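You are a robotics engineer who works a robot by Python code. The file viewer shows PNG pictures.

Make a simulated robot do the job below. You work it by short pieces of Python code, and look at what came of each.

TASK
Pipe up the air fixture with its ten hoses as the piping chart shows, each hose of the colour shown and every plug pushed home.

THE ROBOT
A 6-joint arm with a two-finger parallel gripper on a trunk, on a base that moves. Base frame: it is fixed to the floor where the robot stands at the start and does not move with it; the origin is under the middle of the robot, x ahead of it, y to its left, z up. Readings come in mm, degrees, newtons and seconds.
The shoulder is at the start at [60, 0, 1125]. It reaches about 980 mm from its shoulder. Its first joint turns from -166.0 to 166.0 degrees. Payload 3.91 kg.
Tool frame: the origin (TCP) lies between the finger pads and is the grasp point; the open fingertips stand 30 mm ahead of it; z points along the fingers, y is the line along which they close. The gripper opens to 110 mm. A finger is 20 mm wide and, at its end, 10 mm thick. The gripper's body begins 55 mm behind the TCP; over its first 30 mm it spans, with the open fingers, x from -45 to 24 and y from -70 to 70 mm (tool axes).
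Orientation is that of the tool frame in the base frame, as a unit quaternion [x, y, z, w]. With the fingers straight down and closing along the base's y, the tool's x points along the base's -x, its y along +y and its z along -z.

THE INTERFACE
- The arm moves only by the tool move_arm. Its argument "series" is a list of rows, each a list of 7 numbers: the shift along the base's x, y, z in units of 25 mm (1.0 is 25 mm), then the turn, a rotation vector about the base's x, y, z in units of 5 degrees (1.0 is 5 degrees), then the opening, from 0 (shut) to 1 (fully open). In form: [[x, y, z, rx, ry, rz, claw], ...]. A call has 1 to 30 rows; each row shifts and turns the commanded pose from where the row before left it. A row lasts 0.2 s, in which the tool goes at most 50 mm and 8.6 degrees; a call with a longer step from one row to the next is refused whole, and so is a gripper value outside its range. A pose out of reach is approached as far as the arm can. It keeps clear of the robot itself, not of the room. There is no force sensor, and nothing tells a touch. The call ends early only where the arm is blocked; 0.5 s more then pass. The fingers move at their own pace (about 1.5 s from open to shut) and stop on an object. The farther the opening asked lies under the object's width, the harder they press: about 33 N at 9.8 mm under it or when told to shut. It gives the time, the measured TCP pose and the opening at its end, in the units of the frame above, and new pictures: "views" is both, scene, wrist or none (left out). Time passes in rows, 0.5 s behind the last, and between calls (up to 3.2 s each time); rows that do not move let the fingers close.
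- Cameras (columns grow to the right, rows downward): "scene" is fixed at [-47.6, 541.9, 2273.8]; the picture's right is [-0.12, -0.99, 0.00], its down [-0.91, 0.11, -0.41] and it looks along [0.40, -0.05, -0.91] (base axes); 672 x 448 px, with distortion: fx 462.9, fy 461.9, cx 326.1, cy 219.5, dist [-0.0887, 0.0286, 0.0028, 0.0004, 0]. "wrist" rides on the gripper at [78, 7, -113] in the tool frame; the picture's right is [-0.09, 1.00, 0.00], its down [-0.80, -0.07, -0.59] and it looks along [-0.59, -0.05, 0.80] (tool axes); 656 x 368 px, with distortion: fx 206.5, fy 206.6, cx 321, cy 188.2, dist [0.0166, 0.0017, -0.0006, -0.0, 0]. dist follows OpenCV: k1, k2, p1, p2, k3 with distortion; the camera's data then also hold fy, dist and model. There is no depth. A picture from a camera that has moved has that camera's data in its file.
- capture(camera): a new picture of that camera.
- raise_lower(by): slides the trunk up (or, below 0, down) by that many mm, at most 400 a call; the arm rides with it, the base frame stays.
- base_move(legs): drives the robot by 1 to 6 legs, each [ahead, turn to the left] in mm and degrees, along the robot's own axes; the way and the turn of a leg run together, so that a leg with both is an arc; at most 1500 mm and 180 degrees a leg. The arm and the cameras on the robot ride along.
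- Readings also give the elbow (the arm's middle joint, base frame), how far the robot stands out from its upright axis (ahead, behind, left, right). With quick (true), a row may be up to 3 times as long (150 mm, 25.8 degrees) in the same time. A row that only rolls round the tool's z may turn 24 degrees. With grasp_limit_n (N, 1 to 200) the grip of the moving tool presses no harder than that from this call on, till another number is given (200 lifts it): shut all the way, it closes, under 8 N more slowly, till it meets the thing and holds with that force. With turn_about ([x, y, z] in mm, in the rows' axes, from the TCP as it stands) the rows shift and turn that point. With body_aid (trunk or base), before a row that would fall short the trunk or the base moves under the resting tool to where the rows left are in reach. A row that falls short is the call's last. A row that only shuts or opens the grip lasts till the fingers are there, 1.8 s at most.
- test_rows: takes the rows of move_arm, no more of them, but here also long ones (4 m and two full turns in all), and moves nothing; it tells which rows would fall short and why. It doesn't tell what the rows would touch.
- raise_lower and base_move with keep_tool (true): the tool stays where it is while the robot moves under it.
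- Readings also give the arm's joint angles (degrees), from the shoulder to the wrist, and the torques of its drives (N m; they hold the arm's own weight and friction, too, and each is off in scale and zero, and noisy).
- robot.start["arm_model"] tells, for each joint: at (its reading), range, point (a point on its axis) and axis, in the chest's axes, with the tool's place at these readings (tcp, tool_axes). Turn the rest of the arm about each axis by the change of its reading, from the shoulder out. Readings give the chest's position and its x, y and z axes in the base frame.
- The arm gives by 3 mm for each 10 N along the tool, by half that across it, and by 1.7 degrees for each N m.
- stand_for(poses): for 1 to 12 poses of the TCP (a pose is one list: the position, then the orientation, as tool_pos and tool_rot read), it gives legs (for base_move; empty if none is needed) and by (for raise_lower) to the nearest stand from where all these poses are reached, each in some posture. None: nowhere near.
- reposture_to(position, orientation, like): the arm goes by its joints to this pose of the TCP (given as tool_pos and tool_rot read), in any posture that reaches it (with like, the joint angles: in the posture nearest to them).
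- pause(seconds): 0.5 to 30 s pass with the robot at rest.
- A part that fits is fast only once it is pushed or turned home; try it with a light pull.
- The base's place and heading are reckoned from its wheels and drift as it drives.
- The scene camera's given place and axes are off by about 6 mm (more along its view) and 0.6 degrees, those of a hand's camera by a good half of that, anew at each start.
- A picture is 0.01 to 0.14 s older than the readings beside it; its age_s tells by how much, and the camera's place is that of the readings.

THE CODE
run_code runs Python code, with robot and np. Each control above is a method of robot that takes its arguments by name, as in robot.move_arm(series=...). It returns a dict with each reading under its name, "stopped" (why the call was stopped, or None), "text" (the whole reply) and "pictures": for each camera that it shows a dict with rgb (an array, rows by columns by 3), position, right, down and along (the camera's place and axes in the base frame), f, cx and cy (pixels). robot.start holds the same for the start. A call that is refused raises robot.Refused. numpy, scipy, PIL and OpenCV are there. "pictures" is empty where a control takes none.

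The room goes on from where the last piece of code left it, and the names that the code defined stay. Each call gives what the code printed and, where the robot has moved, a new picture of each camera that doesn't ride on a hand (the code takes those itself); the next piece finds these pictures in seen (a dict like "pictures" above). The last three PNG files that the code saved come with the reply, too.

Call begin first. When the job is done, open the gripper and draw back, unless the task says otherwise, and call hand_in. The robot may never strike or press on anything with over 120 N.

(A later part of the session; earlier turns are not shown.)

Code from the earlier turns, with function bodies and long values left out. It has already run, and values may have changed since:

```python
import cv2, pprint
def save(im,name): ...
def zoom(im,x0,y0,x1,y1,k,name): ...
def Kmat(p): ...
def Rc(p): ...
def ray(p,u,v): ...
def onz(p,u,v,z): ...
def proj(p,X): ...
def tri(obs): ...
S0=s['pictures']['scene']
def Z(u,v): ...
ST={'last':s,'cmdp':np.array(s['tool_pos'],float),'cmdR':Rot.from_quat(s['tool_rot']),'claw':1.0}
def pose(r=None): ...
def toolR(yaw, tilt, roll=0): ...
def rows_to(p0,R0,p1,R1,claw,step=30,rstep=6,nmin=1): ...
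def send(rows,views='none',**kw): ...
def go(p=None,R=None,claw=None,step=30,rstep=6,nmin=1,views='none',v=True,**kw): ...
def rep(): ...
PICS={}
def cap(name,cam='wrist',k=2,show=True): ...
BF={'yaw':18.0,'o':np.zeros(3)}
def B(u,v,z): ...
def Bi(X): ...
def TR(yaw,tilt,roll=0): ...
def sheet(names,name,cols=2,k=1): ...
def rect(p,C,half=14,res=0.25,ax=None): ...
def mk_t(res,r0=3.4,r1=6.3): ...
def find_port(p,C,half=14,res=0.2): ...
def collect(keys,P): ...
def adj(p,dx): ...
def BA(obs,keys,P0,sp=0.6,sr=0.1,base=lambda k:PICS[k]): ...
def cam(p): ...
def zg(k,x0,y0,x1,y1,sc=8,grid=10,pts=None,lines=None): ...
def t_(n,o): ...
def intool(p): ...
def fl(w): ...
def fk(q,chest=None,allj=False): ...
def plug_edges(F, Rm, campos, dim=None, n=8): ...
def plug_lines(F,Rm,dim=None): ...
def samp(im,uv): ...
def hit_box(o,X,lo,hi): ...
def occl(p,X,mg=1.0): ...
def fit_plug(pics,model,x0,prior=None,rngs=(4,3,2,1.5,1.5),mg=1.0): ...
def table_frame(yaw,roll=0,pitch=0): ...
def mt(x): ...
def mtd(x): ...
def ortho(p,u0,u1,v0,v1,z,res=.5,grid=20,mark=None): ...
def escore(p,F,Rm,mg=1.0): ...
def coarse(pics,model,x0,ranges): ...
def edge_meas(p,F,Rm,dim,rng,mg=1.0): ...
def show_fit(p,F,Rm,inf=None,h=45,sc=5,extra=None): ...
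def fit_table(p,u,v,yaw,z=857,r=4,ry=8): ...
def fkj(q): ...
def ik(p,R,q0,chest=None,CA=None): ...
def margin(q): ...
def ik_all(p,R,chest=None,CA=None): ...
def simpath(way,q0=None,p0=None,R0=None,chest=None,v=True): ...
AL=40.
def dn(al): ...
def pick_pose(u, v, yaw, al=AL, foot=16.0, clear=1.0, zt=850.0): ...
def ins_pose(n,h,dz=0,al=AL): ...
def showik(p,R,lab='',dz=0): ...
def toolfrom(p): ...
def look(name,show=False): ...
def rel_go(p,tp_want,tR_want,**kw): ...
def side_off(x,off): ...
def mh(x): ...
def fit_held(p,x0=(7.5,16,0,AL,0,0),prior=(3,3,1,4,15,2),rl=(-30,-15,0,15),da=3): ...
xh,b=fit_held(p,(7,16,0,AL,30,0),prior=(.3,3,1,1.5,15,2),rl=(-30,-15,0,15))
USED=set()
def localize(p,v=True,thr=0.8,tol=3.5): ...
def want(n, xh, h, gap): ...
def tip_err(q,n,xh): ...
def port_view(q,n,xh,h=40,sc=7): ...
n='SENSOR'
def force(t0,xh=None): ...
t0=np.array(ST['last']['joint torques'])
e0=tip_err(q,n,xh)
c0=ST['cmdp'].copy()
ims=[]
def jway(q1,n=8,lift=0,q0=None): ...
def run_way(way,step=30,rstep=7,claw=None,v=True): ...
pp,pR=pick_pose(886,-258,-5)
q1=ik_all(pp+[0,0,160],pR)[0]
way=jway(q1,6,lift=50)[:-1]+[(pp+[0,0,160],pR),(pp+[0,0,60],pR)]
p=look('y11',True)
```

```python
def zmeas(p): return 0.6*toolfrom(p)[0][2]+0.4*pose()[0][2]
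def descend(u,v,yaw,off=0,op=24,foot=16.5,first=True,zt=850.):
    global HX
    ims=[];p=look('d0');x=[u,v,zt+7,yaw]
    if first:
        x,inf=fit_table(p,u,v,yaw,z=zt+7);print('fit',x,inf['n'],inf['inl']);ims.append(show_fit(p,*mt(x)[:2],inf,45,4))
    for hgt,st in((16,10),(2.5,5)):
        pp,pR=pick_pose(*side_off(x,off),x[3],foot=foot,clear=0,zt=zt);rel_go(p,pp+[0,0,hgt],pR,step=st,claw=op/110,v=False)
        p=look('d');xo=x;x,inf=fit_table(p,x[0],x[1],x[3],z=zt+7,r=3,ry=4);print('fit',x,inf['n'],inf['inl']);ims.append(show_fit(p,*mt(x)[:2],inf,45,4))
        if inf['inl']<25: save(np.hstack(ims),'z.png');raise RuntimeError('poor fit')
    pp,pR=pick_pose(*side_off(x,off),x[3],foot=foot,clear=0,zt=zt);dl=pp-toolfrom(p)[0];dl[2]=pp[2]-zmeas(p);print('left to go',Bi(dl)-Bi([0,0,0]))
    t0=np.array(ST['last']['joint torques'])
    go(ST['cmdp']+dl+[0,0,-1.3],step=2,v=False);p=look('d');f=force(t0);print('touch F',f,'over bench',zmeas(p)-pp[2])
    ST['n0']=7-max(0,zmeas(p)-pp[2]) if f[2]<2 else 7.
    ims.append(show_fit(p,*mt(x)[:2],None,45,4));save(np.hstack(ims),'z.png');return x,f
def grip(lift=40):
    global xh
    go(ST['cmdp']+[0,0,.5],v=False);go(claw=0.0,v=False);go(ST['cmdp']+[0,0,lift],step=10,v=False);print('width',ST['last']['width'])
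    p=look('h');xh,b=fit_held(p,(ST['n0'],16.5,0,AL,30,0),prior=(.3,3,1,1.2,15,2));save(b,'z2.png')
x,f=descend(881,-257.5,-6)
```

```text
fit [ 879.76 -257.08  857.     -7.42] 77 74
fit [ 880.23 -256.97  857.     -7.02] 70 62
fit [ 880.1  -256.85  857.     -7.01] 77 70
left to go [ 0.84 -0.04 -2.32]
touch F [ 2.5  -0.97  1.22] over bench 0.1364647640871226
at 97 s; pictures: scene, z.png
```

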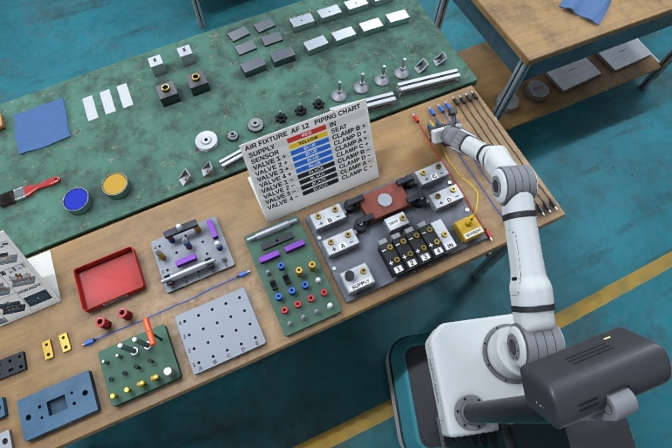

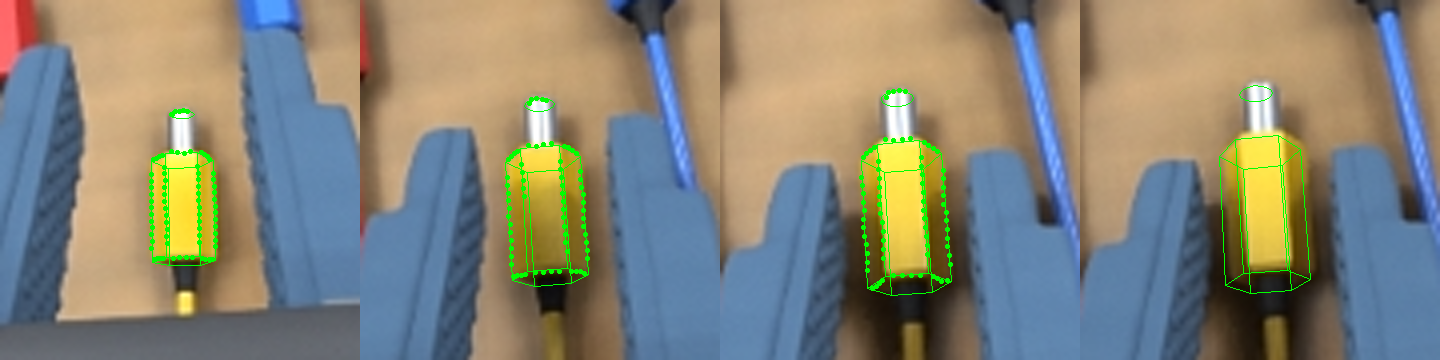

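```python
grip()
n='SEAT';h=-90
pw,Rw=want(n,xh,h,60)
pm=B(640,-230,1040)
qm=ik_all(pm,Rw)[0];print(qm)
p1=ST['cmdp']+[0,0,60]-B(40,0,0)
ok,q1=simpath([(p1,ST['cmdR'])])
way=[(p1,ST['cmdR'])]+jway(qm,6,lift=20,q0=q1)[:-1]+[(pm,Rw),(B(550,-120,1040),Rw),(pw+[0,0,20],Rw),(pw,Rw)]
for a,b in way: print(Bi(a))
print(simpath(way))
```

```text
width 14.6
held [ 6.94 16.79 -0.35 40.43 29.39  0.57] 55 48 sd [0.32 0.19 0.16 0.65 1.26 0.43] tip [14.4  -0.49 48.23]
[ -9.9   39.34   0.    91.49 -51.19  55.5  115.1 ]
  q [  2  52   0  82 107  10  64] margin 57 err 0.0 jump 4 min|q6| 9
[ 805.27 -253.3   978.46]
[ 798.91 -193.53  995.47]
[ 768.51 -146.72  994.84]
[ 722.45 -128.43  986.39]
[ 676.01 -143.67  983.73]
[ 645.16 -184.04  999.38]
[ 640. -230. 1040.]
[ 550. -120. 1040.]
[ 569.02   64.32 1039.04]
[ 569.02   64.32 1019.04]
  q [  2  52   0  82 107  10  64] margin 57 err 0.0 jump 4 min|q6| 9
  q [ 0 49  0 84 78 18 76] margin 63 err 0.0 jump 7 min|q6| 11
  q [-2 46  0 85 51 26 84] margin 62 err 0.0 jump 6 min|q6| 19
  q [-4 44  0 86 27 35 91] margin 61 err 0.0 jump 6 min|q6| 28
  q [-6 42  0 88  2 42 98] margin 59 err 0.0 jump 6 min|q6| 36
  q [ -8  41   0  90 -24  49 106] margin 57 err 0.0 jump 6 min|q6| 44
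  q [-10  39   0  91 -51  56 115] margin 56 err 0.0 jump 6 min|q6| 50
  q [-21  29   0 111 -51  56 130] margin 36 err 0.0 jump 3 min|q6| 55
  q [-40  36   0  99 -40  69 136] margin 36 err 0.0 jump 2 min|q6| 57
  q [-40  38   0  99 -40  67 137] margin 35 err 0.0 jump 1 min|q6| 67
(np.True_, array([-40.46,  37.5 ,   0.  ,  99.17, -40.44,  67.47, 137.14]))
at 99 s; pictures: scene, z2.png
```

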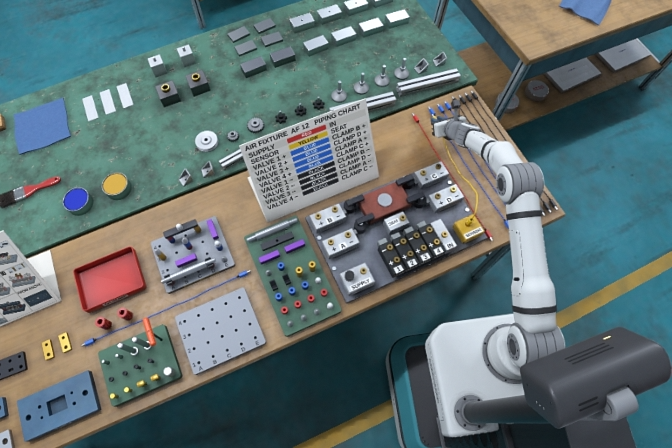

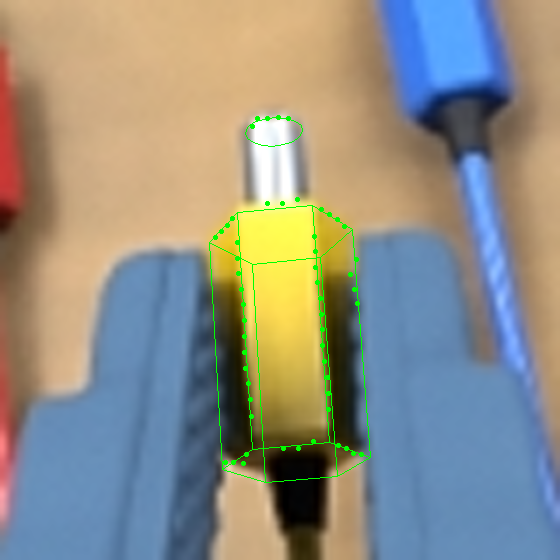

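```python
way=[(p1,ST['cmdR'])]+jway(qm,6,lift=55,q0=q1)[:-1]+[(pm,Rw),(B(550,-120,1040),Rw),(pw+[0,0,20],Rw),(pw,Rw)]
run_way(way[:7],step=20,rstep=6);cap('sc1','scene',show=False);look('y12',True)
run_way(way[7:],step=20);p=look('y13',True);cap('sc2','scene',show=False)
save(np.hstack([zg('sc1',340,90,560,290,3,0),zg('sc2',340,90,560,290,3,0)]),'z.png')
```

```text
t 105.4 p [ 680.8  -24.1 1037.8] err [ 1.22  1.74 -2.2 ] rerr [-0.14  0.01  0.1 ] w 14.5 q [-10.0, 39.7, 0.0, 91.3, -51.3, 55.5, 115.3] chest [-0.3, -0.3, 1124.0]
t 109.7 p [ 525.1  234.5 1016.8] err [ 2.13  1.23 -2.24] rerr [0.19 0.03 0.03] w 14.5 q [-40.4, 37.8, 0.0, 99.2, -40.4, 67.0, 137.3] chest [-0.4, -0.2, 1124.1]
at 110 s; pictures: scene, y12.png, y13.png, z.png
```

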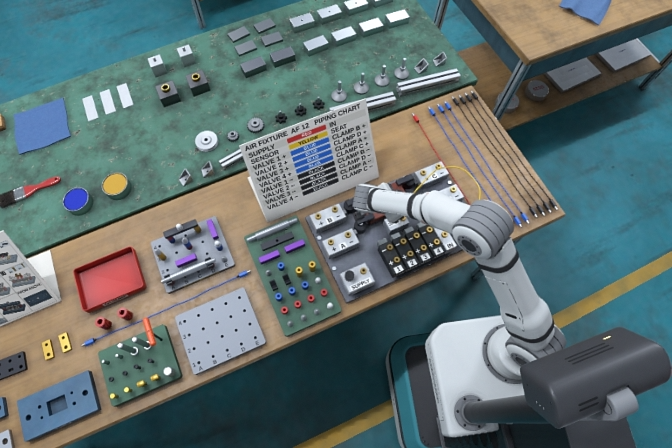

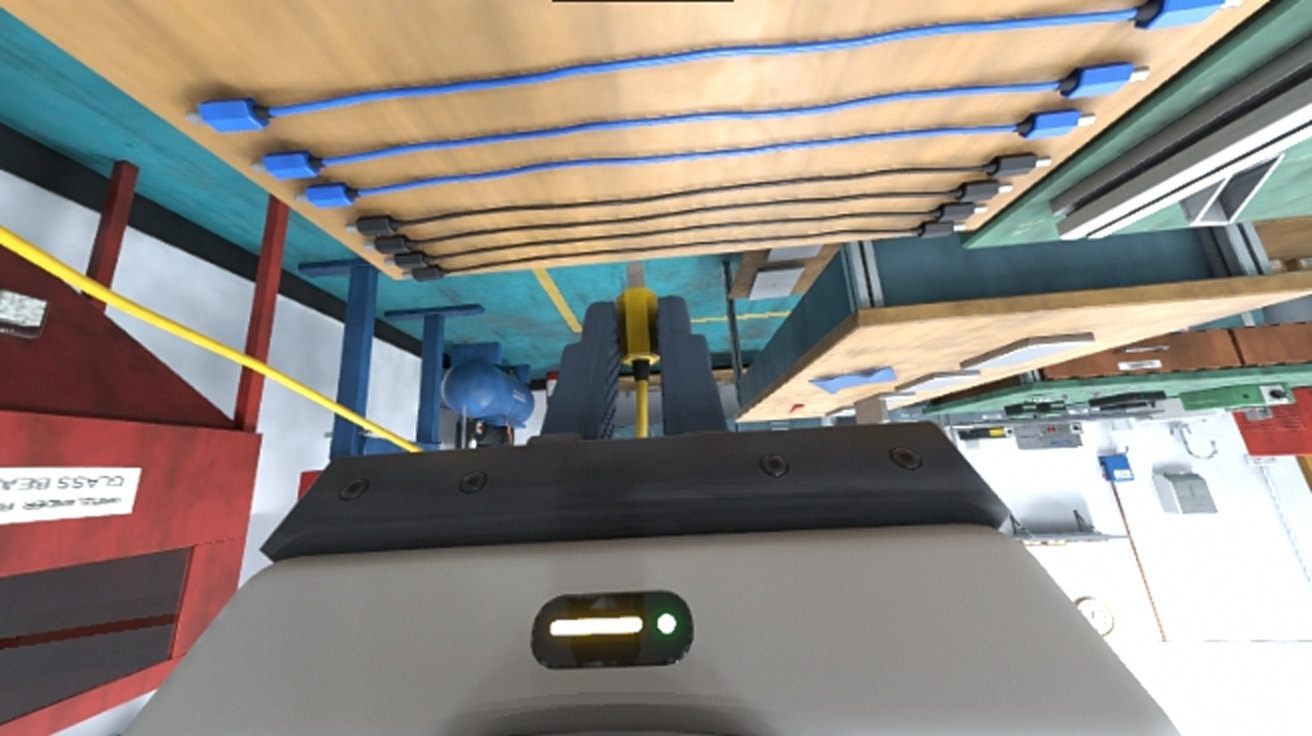

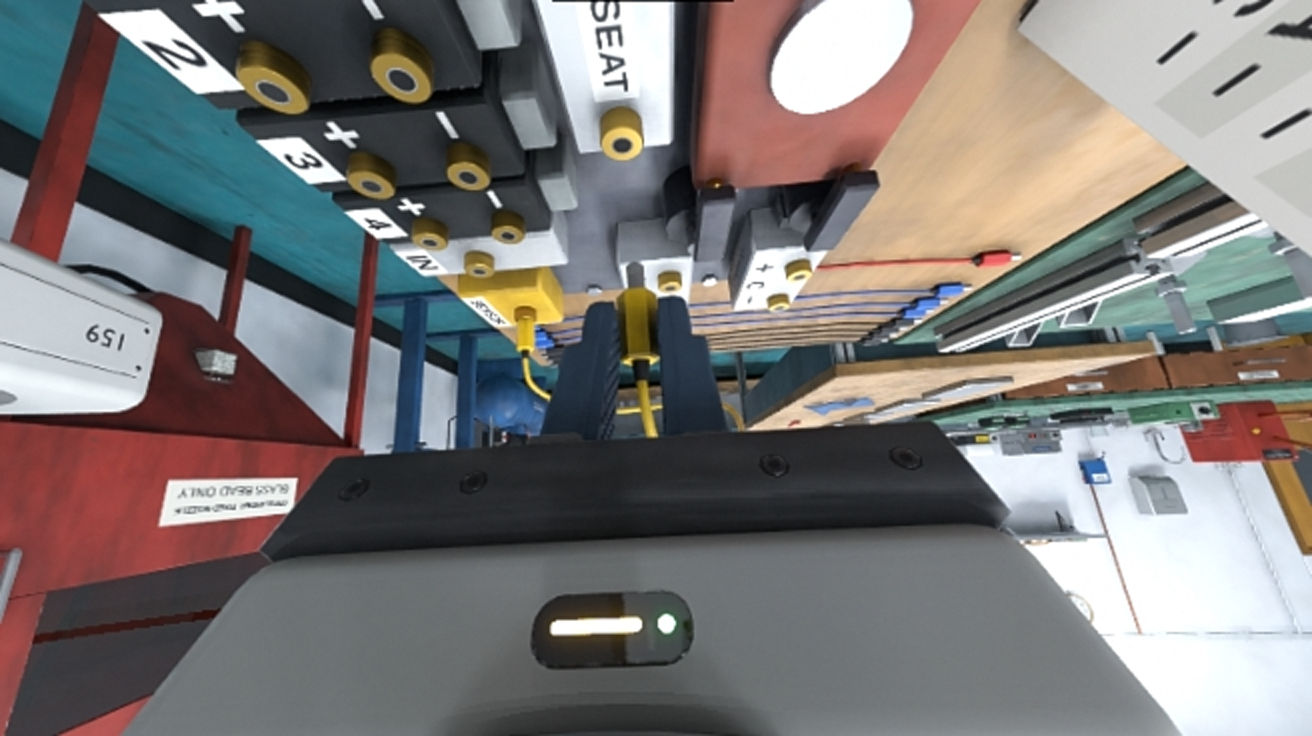

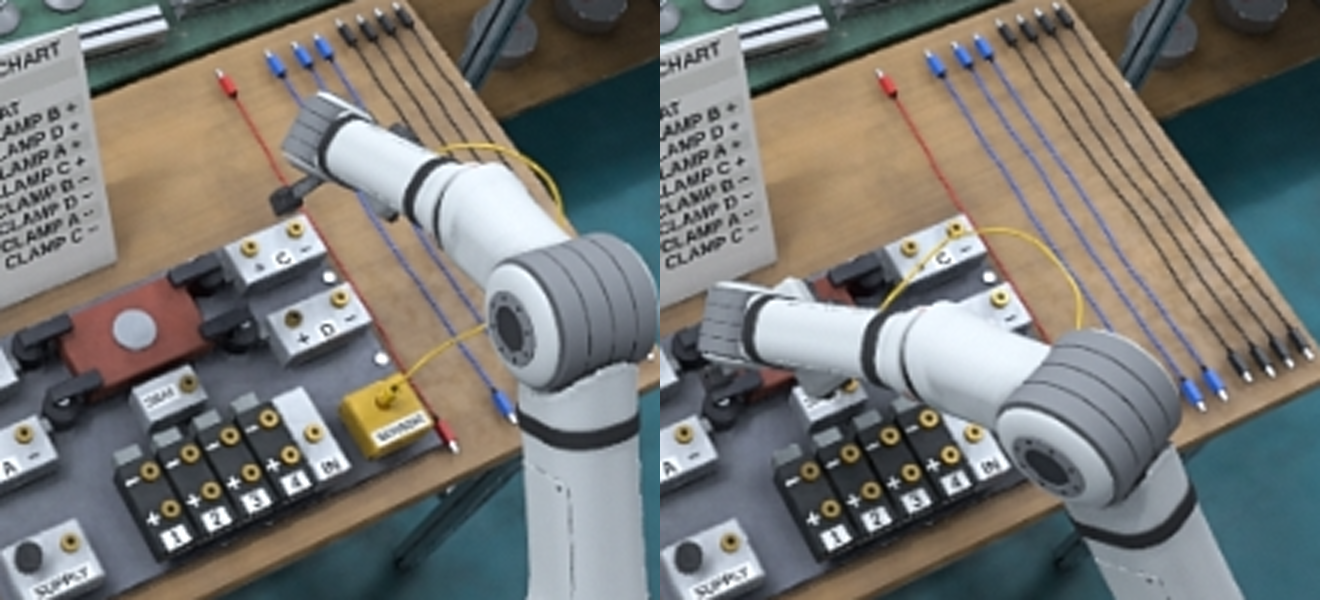

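```python
def align(n,h,gaps=(22,7),refit=True):
    global xh
    ims=[];p=look('al')
    if refit:
        x0=xh.copy();x0[0]=ST['n0'];x0[3]=AL;x0[5]=0;xh,b=fit_held(p,x0,prior=(.3,2,1,1.2,10,2),rl=(0,),da=2);ims.append(cv2.resize(b,(420,420)))
    q=localize(p,False)
    for g in gaps:
        rel_go(q,*want(n,xh,h,g),step=8,v=False);q=localize(look('al'),False);e=tip_err(q,n,xh);print('gap',g,'tip',e,q['nloc']);ims.append(port_view(q,n,xh,35,6))
    for it in range(2):
        if np.hypot(*e[:2])<.6: break
        rel_go(q,*want(n,xh,h,gaps[-1]-1-it),step=8,v=False);q=localize(look('al'),False);e=tip_err(q,n,xh);print('again tip',e,q['nloc'])
    save(np.hstack(ims),'z1.png');ST['q']=q;return e
def push(n,h):
    q=ST['q'];e0=tip_err(q,n,xh);t0=np.array(ST['last']['joint torques']);ims=[]
    c0=ST['cmdp']-(B(e0[0],e0[1],0)-BF['o'])*.7-[0,0,e0[2]];USED.add(n);ST['c0']=c0;ST['t0']=t0
    def to(g,st):
        go(c0+[0,0,g],step=st,v=False);q=localize(look('i'),False);e=tip_err(q,n,xh);f=force(t0,xh)
        print('cmd %.1f'%g,'tip',e,'F',f,'w',ST['last']['width'],len(q['nloc']));ims.append(port_view(q,n,xh,30,4));save(np.hstack(ims),'z2.png');return e,f
    e,f=to(-4.5,2)
    if e[2]>-2 or f[2]>8:
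        to(7,3);USED.discard(n);print('NOT ENTERED');return False
    e,f=to(-20,1.5)
    if e[2]>-12.4 and f[2]<22: e,f=to(-23,1.5)
    if e[2]>-12.2: print('NOT HOME');to(e[2]-1,2);return False
    d=e[2];k=c0[2]
    e2,f2=to(d+2.5,2.5)
    if f2[2]>-3.5: e2,f2=to(d+4,2.5)
    ok=f2[2]<-3.5 and e2[2]<d+1.3
    to(d-4,2.5);go(c0+[0,0,d-.5],step=2.5,v=False);print('LATCHED' if ok else 'PULL TEST UNCLEAR');return ok
def release(back=45,up=100,op=28):
    go(claw=op/110,v=False);go(ST['cmdp']-ST['cmdR'].apply([0,0,back]),step=10,v=False);p=look('r1',True)
    if up: go(ST['cmdp']+[0,0,up],step=20,v=False)
e=align(n,h)
ok=push(n,h)
if ok: release()
```

```text
held [ 6.89 17.2  -0.19 40.08 28.57  0.52] 51 42 sd [0.29 0.18 0.15 0.68 1.37 0.51] tip [14.55 -0.31 48.63]
gap 22 tip [-0.46 -0.73 22.26] ['IN', 'SEAT', '2+', '2-', '3+', '3-', '4+', '4-', 'C+', 'C-']
gap 7 tip [0.51 0.6  7.06] ['IN', 'SEAT', '1-', '2+', '2-', '3+', '3-', '4+', '4-', 'C+']
again tip [-0.84 -0.15  5.85] ['IN', 'SEAT', '1-', '2+', '2-', '3+', '3-', '4+', '4-', 'C+']
again tip [-0.82 -0.07  5.68] ['IN', 'SEAT', '1-', '2+', '2-', '3+', '3-', '4+', '4-', 'C+']
cmd -4.5 tip [-0.06 -0.31 -3.61] F [ 0.5  -0.55  1.7 ] w 14.5 8
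cmd -20.0 tip [ -0.07  -0.35 -13.58] F [ 0.06 -2.29 17.13] w 14.5 5
cmd -11.1 tip [  0.21  -0.22 -13.26] F [-1.46  0.95 -5.13] w 14.5 6
cmd -17.6 tip [  0.17  -0.39 -13.41] F [-1.61 -0.08  8.93] w 14.5 6
LATCHED
at 123 s; pictures: scene, z1.png, z2.png, r1.png
```

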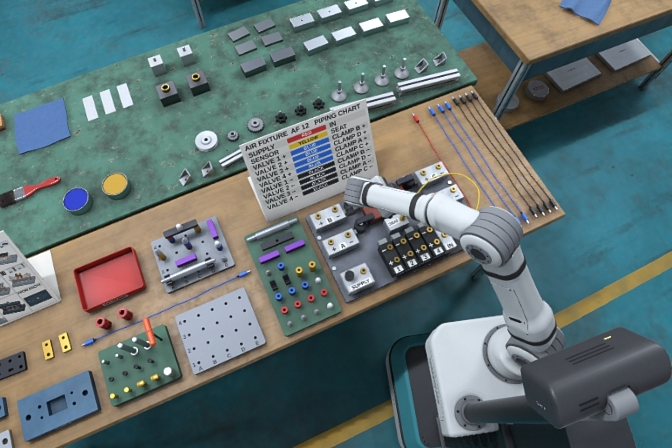

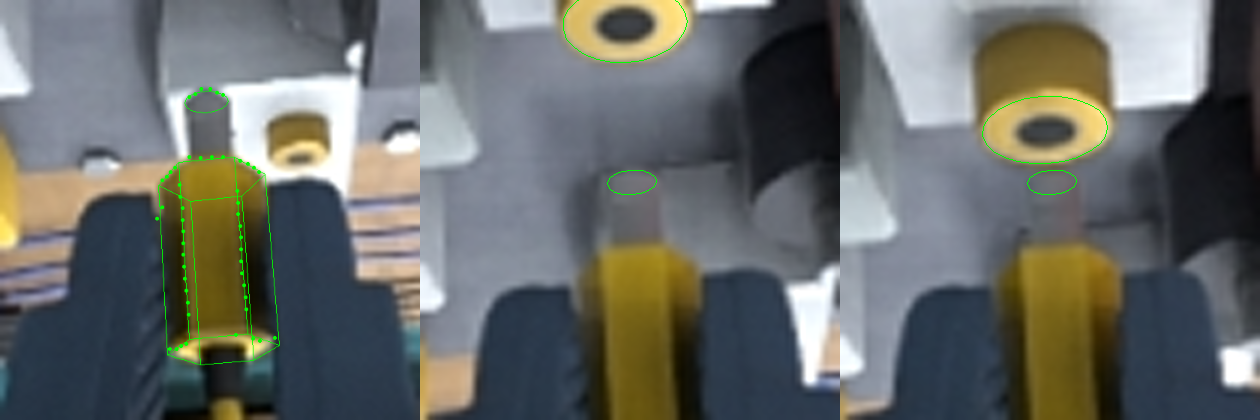

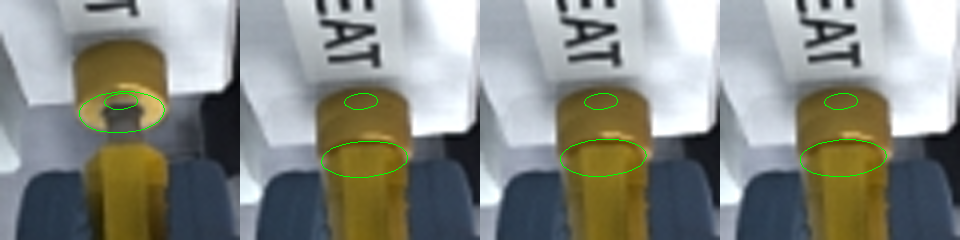

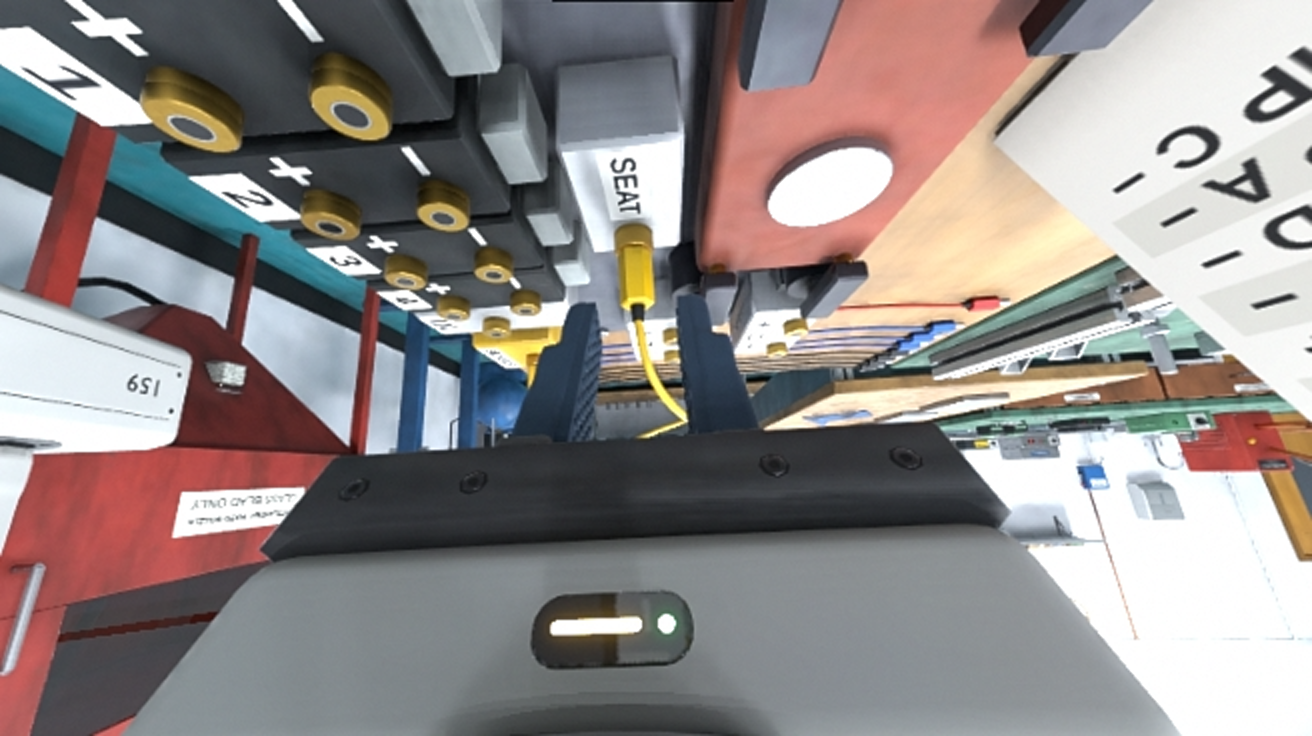

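```python
def goj(p,R,lift=0,n=6,which=0,check=True,**kw):
    q1=ik_all(p,R)[which];way=jway(q1,n,lift)[:-1]+[(np.array(p),R)]
    ok,q=simpath(way,v=False);zs=[Bi(a).round().tolist() for a,b in way]
    if not ok: simpath(way);raise RuntimeError('path not ok')
    if check: print(zs)
    run_way(way,**kw)
go(B(520,100,1130),v=False)
goj(B(470,-30,1140),TR(0,10));look('o1',True)
goj(B(520,200,1120),TR(0,35));p=look('o2');save(cv2.resize(p['rgb'][::-1,::-1],None,fx=2,fy=2,interpolation=cv2.INTER_CUBIC),'z.png')
```

```text
[[511.0, 73.0, 1127.0], [501.0, 50.0, 1125.0], [492.0, 29.0, 1126.0], [484.0, 10.0, 1128.0], [477.0, -10.0, 1133.0], [470.0, -30.0, 1140.0]]
t 128.5 p [ 457.5  113.9 1138.8] err [ 0.41  0.46 -1.2 ] rerr [-0.03 -0.23  0.3 ] w 28.3 q [-15.7, 2.1, 0.0, 123.0, 0.5, 44.7, -2.5] chest [0.1, -0.3, 1124.9]
[[485.0, -8.0, 1134.0], [499.0, 21.0, 1129.0], [512.0, 57.0, 1127.0], [521.0, 99.0, 1125.0], [524.0, 147.0, 1123.0], [520.0, 200.0, 1120.0]]
t 131.2 p [ 435.9  348.1 1118.8] err [ 0.65  0.31 -1.2 ] rerr [-0.25  0.36 -0.16] w 28.3 q [-49.8, 10.8, 0.0, 121.8, -47.5, 24.4, 72.2] chest [0.0, -0.4, 1124.9]
at 131 s; pictures: scene, o1.png, z.png
```

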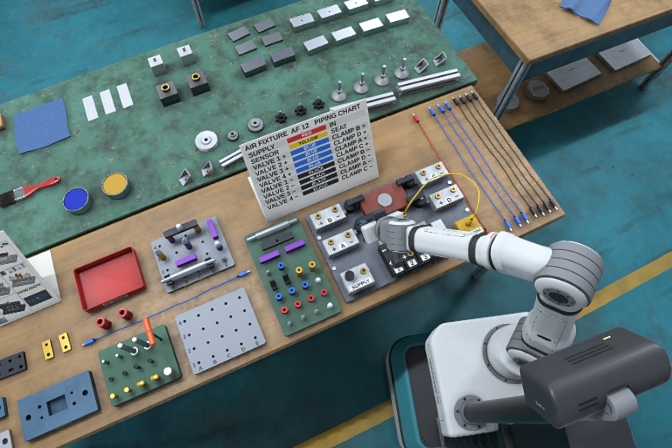

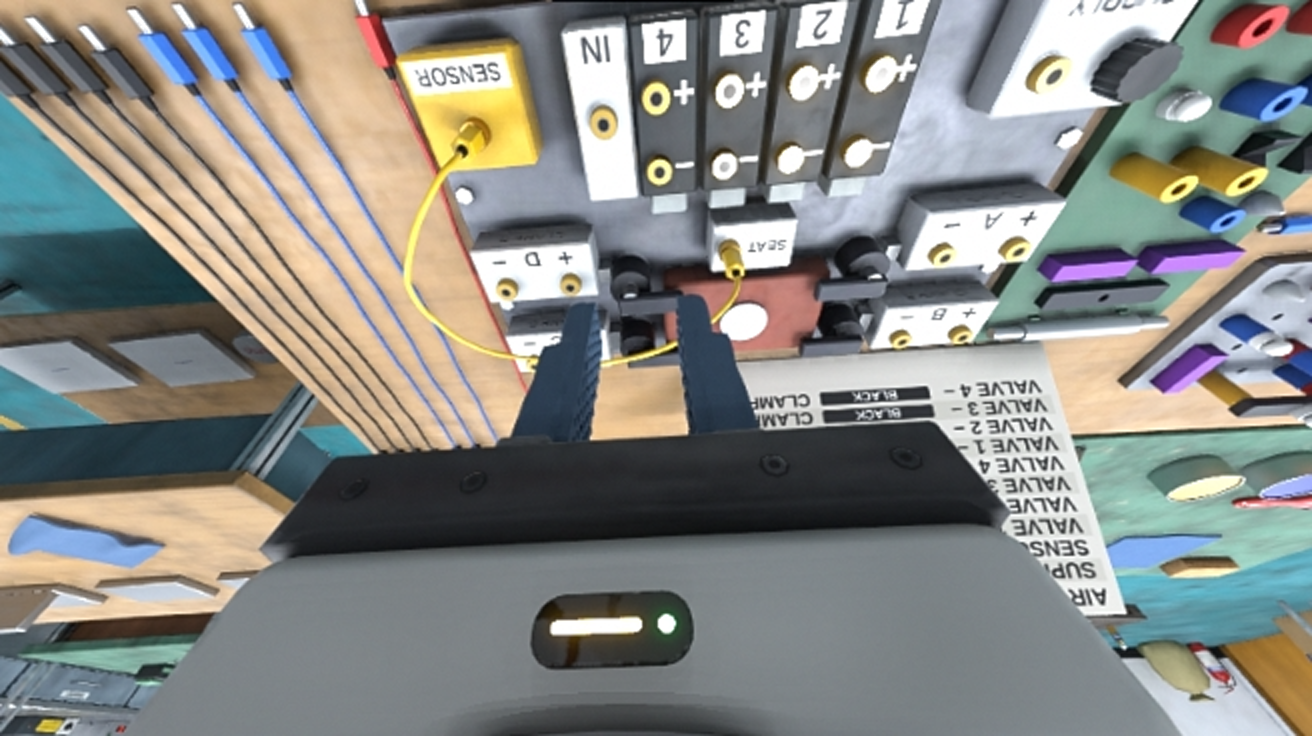

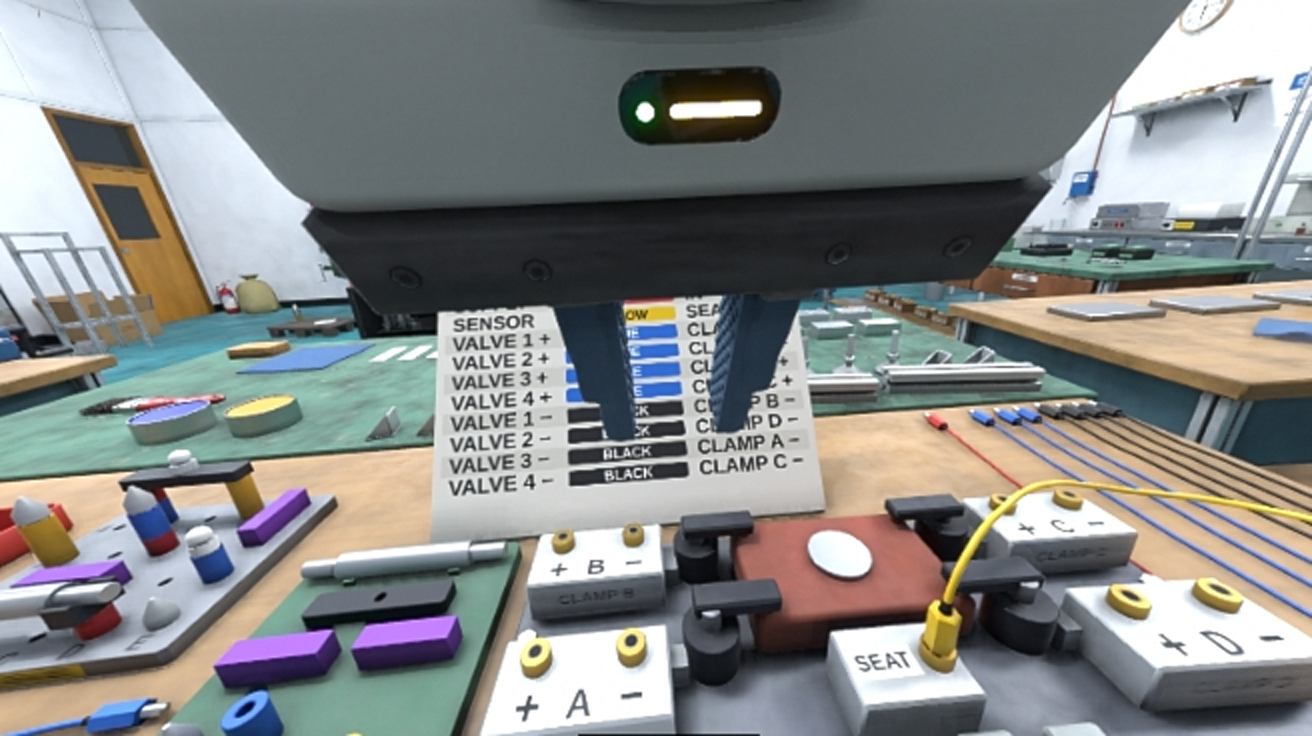

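```python
for dz in(0,-150,-250,-330):
    print('trunk',dz)
    for n in('1-','4-','1+','4+'):
        for h in(0,-25): showik(*want(n,xh,h,0),'  %s h%d'%(n,h),dz)
    showik(*pick_pose(402,-400,180),'  near',dz);showik(*pick_pose(860,-115,-33),'  back',dz);showik(B(810,-130,1300),TR(0,30),'  land',dz)
o1=cam(PICS['o1']);o2=cam(PICS['o2'])
print('chart top left',Bi(tri([(S0,*Z(40,262)),(o1,561,306)])[0]),'bottom right',Bi(onz(o2,655-826/2,367-510/2,850)),'bottom left',Bi(onz(o2,655-431/2,367-540/2,850)))
```

```text
trunk 0
  1- h0 [([-45, 26, 142, -144, 30, 169], 2), ([-45, 26, 142, 36, -30, -11], 4)]
  1- h-25 [([-53, 28, 135, -99, 34, 154], 12), ([-53, 28, 135, 81, -34, -26], 12)]
  4- h0 [([-18, 24, 148, -179, 32, -180], -15), ([-18, 24, 148, 1, -32, 0], 0)]
  4- h-25 [([-30, 25, 144, -133, 32, 168], 2), ([-30, 25, 144, 47, -32, -12], 2)]
  1+ h0 [([-49, 23, 149, -143, 33, 173], -1), ([-49, 23, 149, 37, -33, -7], -1)]
  1+ h-25 [([-57, 26, 141, -99, 36, 160], 6), ([-57, 26, 141, 81, -36, -20], 6)]
  4+ h0 [([-18, 22, 155, -179, 37, -180], -15), ([-18, 22, 155, 1, -37, 0], -8)]
  4+ h-25 [([-33, 22, 152, -135, 36, 174], -4), ([-33, 22, 152, 45, -36, -6], -4)]
  near [([18, 65, 72, -27, 87, -23], 28), ([18, 65, 72, 153, -87, 157], 10)]
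  back [([-18, 64, 76, -99, 25, -57], 54), ([-18, 64, 76, 81, -25, 123], 48)]
  land [([-8, 42, 41, 5, 67, -10], 38), ([-8, 42, 41, -175, -67, 170], -10)]
trunk -150
  1- h0 [([-45, 2, 137, -78, 17, 100], 9), ([-45, 2, 137, 102, -17, -80], 9)]
  1- h-25 [([-53, 8, 130, -64, 38, 111], 16), ([-53, 8, 130, 116, -38, -69], 16)]
  4- h0 [([-18, -2, 143, -158, 0, 158], 4), ([-18, -2, 143, 22, 0, -22], 4)]
  4- h-25 [([-30, 0, 139, -75, 24, 105], 7), ([-30, 0, 139, 105, -24, -75], 7)]
  1+ h0 [([-49, -3, 143, -79, 20, 103], 3), ([-49, -3, 143, 101, -20, -77], 3)]
  1+ h-25 [([-57, 3, 136, -64, 40, 115], 11), ([-57, 3, 136, 116, -40, -65], 11)]
  4+ h0 [([-18, -9, 149, -154, 0, 154], -2), ([-18, -9, 149, 26, 0, -26], -2)]
  4+ h-25 [([-33, -6, 146, -75, 25, 107], 0), ([-33, -6, 146, 105, -25, -73], 0)]
  near [([18, 51, 75, -27, 97, -28], 17), ([18, 51, 75, 153, -97, 152], 10)]
  back [([-18, 50, 78, -74, 26, -84], 68), ([-18, 50, 78, 106, -26, 96], 58)]
  land []
trunk -250
  1- h0 [([-45, -7, 129, -40, 27, 58], 18), ([-45, -7, 129, 140, -27, -122], 18)]
  1- h-25 [([-53, -1, 122, -49, 48, 91], 24), ([-53, -1, 122, 131, -48, -89], 24)]
  4- h0 [([-18, -13, 134, -1, 19, 2], 13), ([-18, -13, 134, 179, -19, -178], -15)]
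  4- h-25 [([-30, -9, 131, -45, 33, 71], 16), ([-30, -9, 131, 135, -33, -109], 16)]
  1+ h0 [([-49, -13, 134, -42, 30, 63], 12), ([-49, -13, 134, 138, -30, -117], 12)]
  1+ h-25 [([-57, -6, 127, -49, 51, 94], 19), ([-57, -6, 127, 131, -51, -86], 19)]
  4+ h0 [([-18, -20, 139, -1, 21, 2], 7), ([-18, -20, 139, 179, -21, -178], -14)]
  4+ h-25 [([-33, -16, 136, -45, 36, 72], 10), ([-33, -16, 136, 135, -36, -108], 10)]
  near [([18, 44, 71, -28, 107, -33], 8), ([18, 44, 71, 152, -107, 147], 8)]
  back [([-18, 42, 75, -56, 31, -105], 67), ([-18, 42, 75, 124, -31, 75], 40)]
  land []
trunk -330
  1- h0 [([-45, -11, 119, -28, 39, 44], 27), ([-45, -11, 119, 152, -39, -136], 11)]
  1- h-25 [([-53, -5, 113, -42, 57, 79], 33), ([-53, -5, 113, 138, -57, -101], 25)]
  4- h0 [([-18, -17, 124, -1, 33, 1], 23), ([-18, -17, 124, 179, -33, -179], -15)]
  4- h-25 [([-30, -13, 121, -34, 44, 57], 25), ([-30, -13, 121, 146, -44, -123], 18)]
  1+ h0 [([-49, -17, 124, -30, 41, 49], 22), ([-49, -17, 124, 150, -41, -131], 14)]
  1+ h-25 [([-57, -10, 118, -42, 60, 83], 28), ([-57, -10, 118, 138, -60, -97], 26)]
  4+ h0 [([-18, -24, 129, -1, 35, 1], 18), ([-18, -24, 129, 179, -35, -179], -15)]
  4+ h-25 [([-33, -20, 126, -35, 46, 58], 20), ([-33, -20, 126, 145, -46, -122], 18)]
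  near [([18, 41, 65, -30, 115, -38], 0), ([18, 41, 65, 150, -115, 142], 0)]
  back [([-18, 39, 68, -45, 37, -118], 53), ([-18, 39, 68, 135, -37, 62], 28)]
  land []
chart top left [ 918.37  452.38 1113.3 ] bottom right [762.35  21.53 850.  ] bottom left [770.78 451.33 850.  ]
at 131 s; pictures: none, as the robot has not moved
```

```python
def above(u,v,yaw,off=0,hi=200,lo=55,lift=30,op=24,which=0):
    pp,pR=pick_pose(*side_off([u,v,0,yaw],off),yaw)
    goj(pp+[0,0,hi],pR,lift=lift,claw=op/110,which=which,v=False);go(pp+[0,0,lo],pR,step=20)
above(407.5,-396.5,181,off=-3.5)
x,f=descend(407.5,-396.5,181,off=-3.3)
```

```text
[[576.0, 89.0, 1127.0], [597.0, -28.0, 1128.0], [587.0, -140.0, 1122.0], [553.0, -240.0, 1112.0], [501.0, -324.0, 1097.0], [439.0, -392.0, 1078.0]]
t 138.8 p [ 539.1 -241.5  930.9] err [ 1.89 -0.11 -2.12] rerr [-0.07  0.11  0.1 ] w 23.5 q [17.0, 59.7, 0.0, 74.7, -26.6, 89.9, -24.6] chest [0.1, -0.2, 1125.0]
fit [ 408.55 -396.53  857.    180.26] 75 65
fit [ 409.37 -396.12  857.    179.93] 64 61
fit [ 409.35 -396.12  857.    180.39] 55 50
left to go [ 0.   -0.49 -1.89]
touch F [-2.39  0.27  4.91] over bench 0.06183001406031963
at 142 s; pictures: scene, z.png
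```

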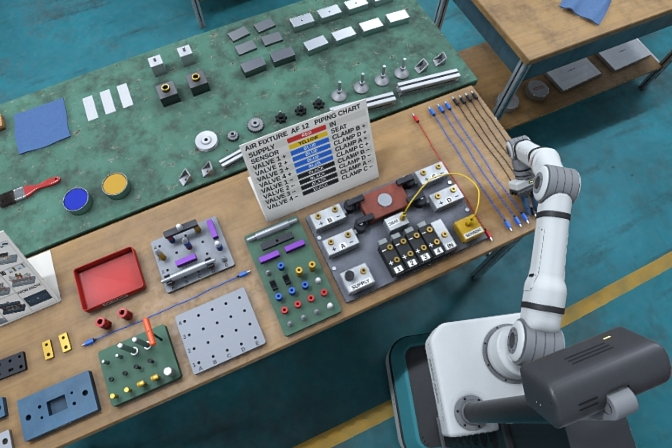

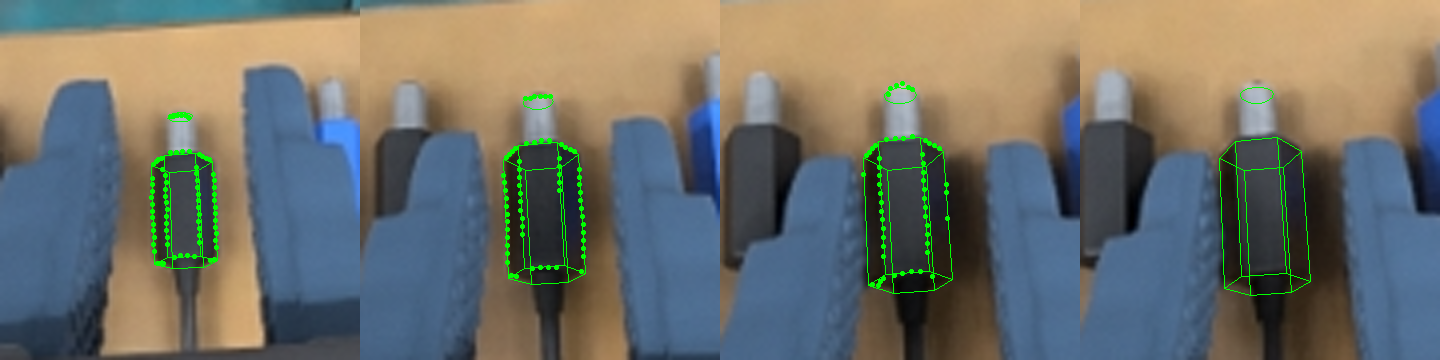

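```python
grip();XH0=xh.copy()
way=[(B(460,-396,1020),TR(0,-50)),(B(560,-396,1180),TR(0,-10)),(B(620,-396,1280),TR(0,25)),(B(630,-396,1380),TR(0,30))]
print(simpath(way))
run_way(way[:2],step=15,rstep=4);cap('sc1','scene',show=False);run_way(way[2:],step=10,rstep=4);robot.pause(seconds=2);p=look('k1',True);cap('sc2','scene',show=False)
save(np.hstack([zg('sc1',400,50,620,260,3,0),zg('sc2',400,50,620,260,3,0)]),'z.png')
```

```text
width 14.4
held [ 7.09 15.06 -0.03 40.09 29.95 -0.37] 51 43 sd [0.33 0.19 0.15 0.77 1.32 0.54] tip [13.33  0.06 46.86]
  q [ 16  54   0  70 -26 100 -28] margin 15 err 0.0 jump 2 min|q6| 91
  q [ 17  40   0  60  -6  89 -34] margin 17 err 0.0 jump 2 min|q6| 89
  q [ 21  31   0  63  17  67 -42] margin 29 err 0.0 jump 3 min|q6| 67
  q [ 21  33   0  44  19  79 -38] margin 36 err 0.0 jump 5 min|q6| 69
(np.True_, array([ 21.17,  33.19,   0.  ,  44.07,  18.6 ,  79.08, -38.46]))
t 148.6 p [ 653.4 -208.4 1180.3] err [-0.09 -0.15  0.3 ] rerr [-0.17 -0.04  0.21] w 14.4 q [17.4, 40.1, 0.0, 59.5, -5.9, 88.5, -34.7] chest [0.3, -0.4, 1124.9]
t 153.7 p [ 720.4 -188.2 1378.2] err [ 0.18 -1.1  -1.8 ] rerr [0.09 0.23 0.19] w 14.4 q [21.3, 33.6, 0.0, 43.5, 18.7, 79.5, -38.5] chest [0.3, -0.4, 1124.9]
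at 156 s; pictures: scene, z2.png, k1.png, z.png
```

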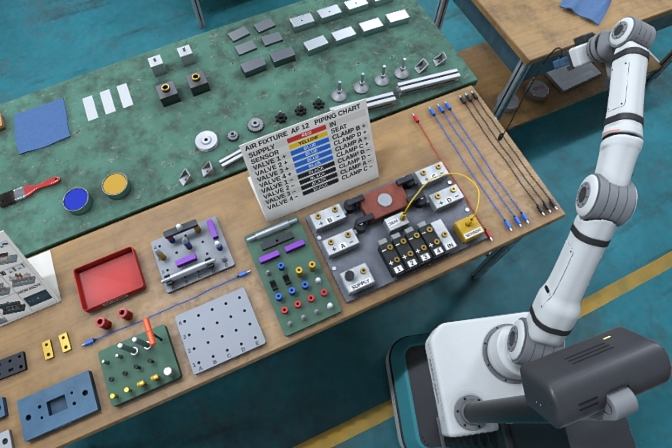

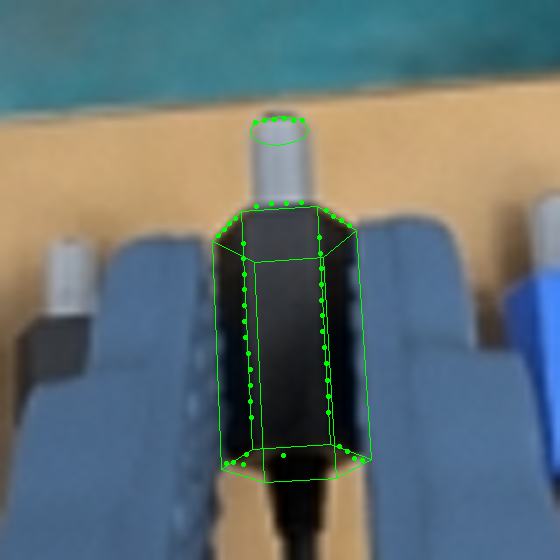

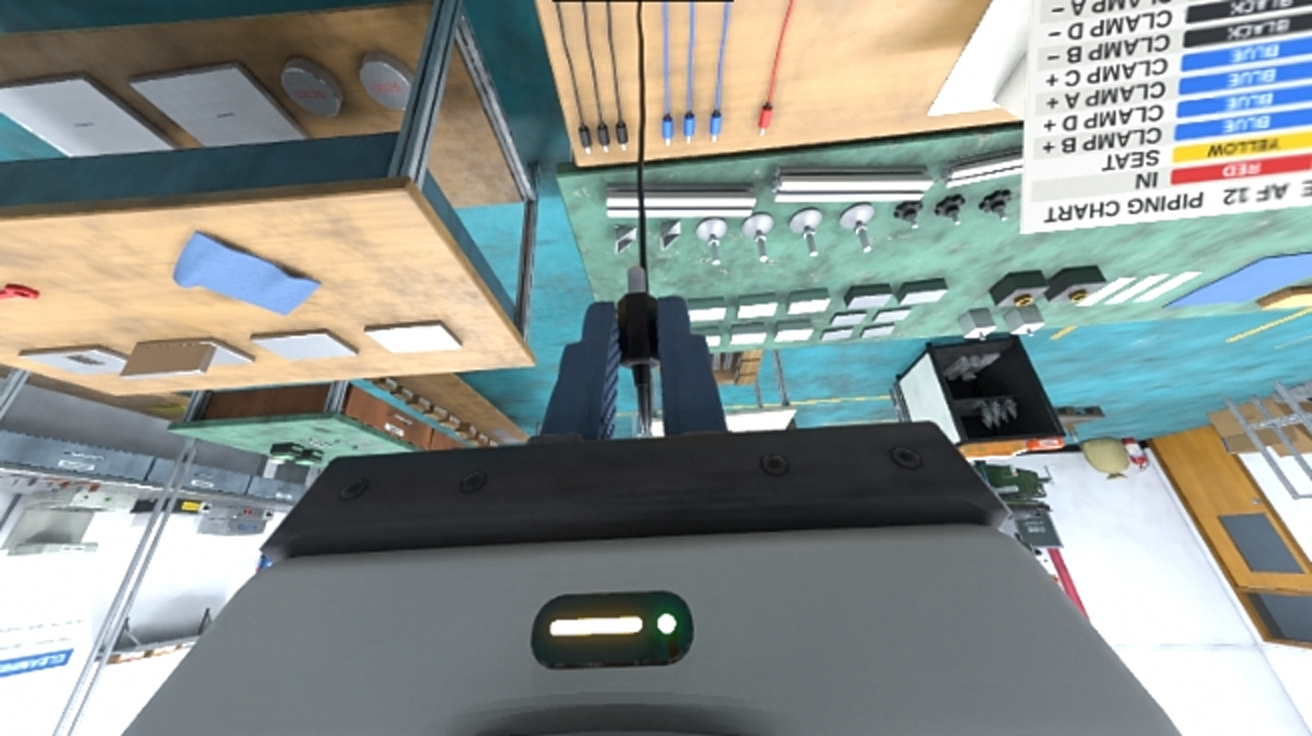

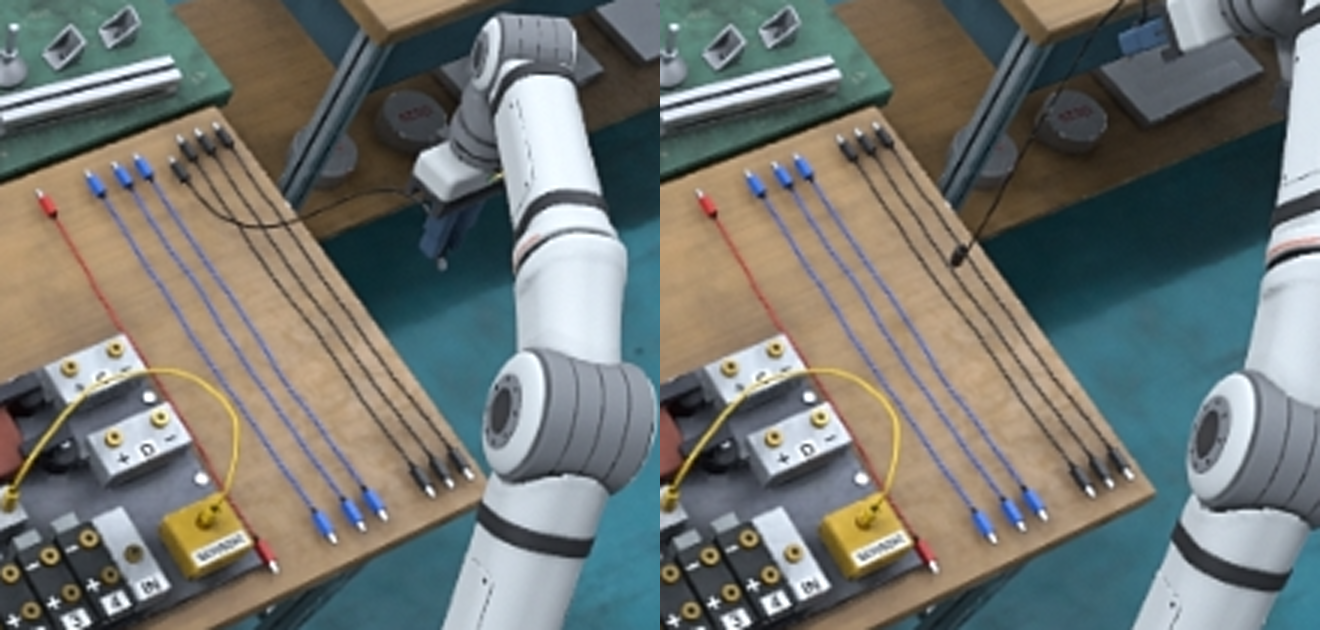

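```python
def onv(p,u_,v_,vv):
    o,d=ray(p,u_,v_);a=Bi(o);b=Bi(o+d)-a;return a+b*(vv-a[1])/b[1]
print(onv(PICS['sc2'],499.3,136,-397))
way=[(B(760,-220,1380),TR(-10,30)),(B(810,-130,1350),TR(-20,30)),(B(810,-130,1250),TR(-20,30)),(B(720,-60,1170),TR(-20,35)),(B(600,40,1090),TR(-15,40)),(B(500,120,1060),TR(-15,40))]
print(simpath(way))
print(simpath(way,chest=np.array(ST['last']['chest position'])+[0,0,60]))
```

```text
[ 704.15 -397.    939.64]
  q [-1 41  0 30  4 79 -7] margin 28 err 0.0 jump 4 min|q6| 75
  q [-11  52   0  13  -7  85  12] margin 11 err 0.0 jump 10 min|q6| 78
  q [-11  41   0  51  -8  59  16] margin 28 err 0.0 jump 17 min|q6| 59
  q [-17  25   0  92 -22  32  35] margin 55 err 0.0 jump 9 min|q6| 32
  q [-30  17   0 122 -74  18  95] margin 25 err 0.0 jump 11 min|q6| 18
  q [-46  13   0 134 -86  26 122] margin 13 err 0.0 jump 6 min|q6| 19
(np.True_, array([-46.29,  12.87,   0.  , 134.07, -86.36,  26.44, 122.15]))
  q [-1 36  0 49  4 65 -8] margin 47 err 0.0 jump 16 min|q6| 64
  q [-11  42   0  43  -7  66  15] margin 41 err 0.0 jump 5 min|q6| 64
  q [-11  41   0  60  -9  50  17] margin 46 err 0.0 jump 5 min|q6| 50
  q [-17  29   0  96 -28  25  42] margin 51 err 0.0 jump 8 min|q6| 25
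  q [ -30   23    0  124 -102   18  124] margin 23 err 0.0 jump 13 min|q6| 15
  q [ -46   21    0  136 -107   28  145] margin 11 err 0.0 jump 5 min|q6| 19
(np.True_, array([ -46.29,   21.43,    0.  ,  135.79, -106.53,   27.62,  144.73]))
at 156 s; pictures: none, as the robot has not moved
```

```python
def trunk(by,keep=True):
    p0=pose()[0];r=robot.raise_lower(by=by,keep_tool=keep) if keep else robot.raise_lower(by=by);ST['last']=r
    if r['stopped']: print('STOPPED',r['text'])
    if not keep: ST['cmdp']=ST['cmdp']+[0,0,by]
    rep()
def trunk_to(z,keep=True):
    by=z-ST['last']['chest position'][2]
    if abs(by)>3: trunk(round(by),keep)
way=[(B(750,-230,1365),TR(-10,30)),(B(810,-135,1340),TR(-20,30))]
print(simpath(way));run_way(way,step=12,rstep=4);robot.pause(seconds=2);cap('sc1','scene',show=False)
way=[(B(810,-135,1315),TR(-20,30)),(B(770,-105,1270),TR(-20,32)),(B(700,-45,1185),TR(-20,35))]
run_way(way,step=10,rstep=4);cap('sc2','scene',show=False);look('k2',True)
save(np.hstack([zg('sc1',340,50,560,260,3,0),zg('sc2',340,50,560,260,3,0)]),'z.png')
```

```text
q [ 1 37  0 40  4 73 -8] margin 37 err 0.0 jump 3 min|q6| 73
  q [-11  48   0  24  -7  79  13] margin 22 err 0.0 jump 6 min|q6| 73
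(np.True_, array([-10.52,  47.84,   0.  ,  23.85,  -6.55,  79.  ,  12.51]))
t 165.9 p [ 813.3  116.2 1338.8] err [ 0.38  0.1  -1.2 ] rerr [-0.35  0.1   0.18] w 14.4 q [-10.5, 48.3, 0.0, 23.0, -6.7, 79.5, 12.2] chest [0.2, -0.4, 1125.0]
t 172.9 p [ 682.7  169.1 1185.1] err [1.83 0.45 0.1 ] rerr [-0.21  0.31  0.06] w 14.4 q [-19.0, 22.2, 0.0, 93.6, -22.2, 33.5, 36.5] chest [0.1, -0.3, 1125.0]
at 173 s; pictures: scene, k2.png, z.png
```

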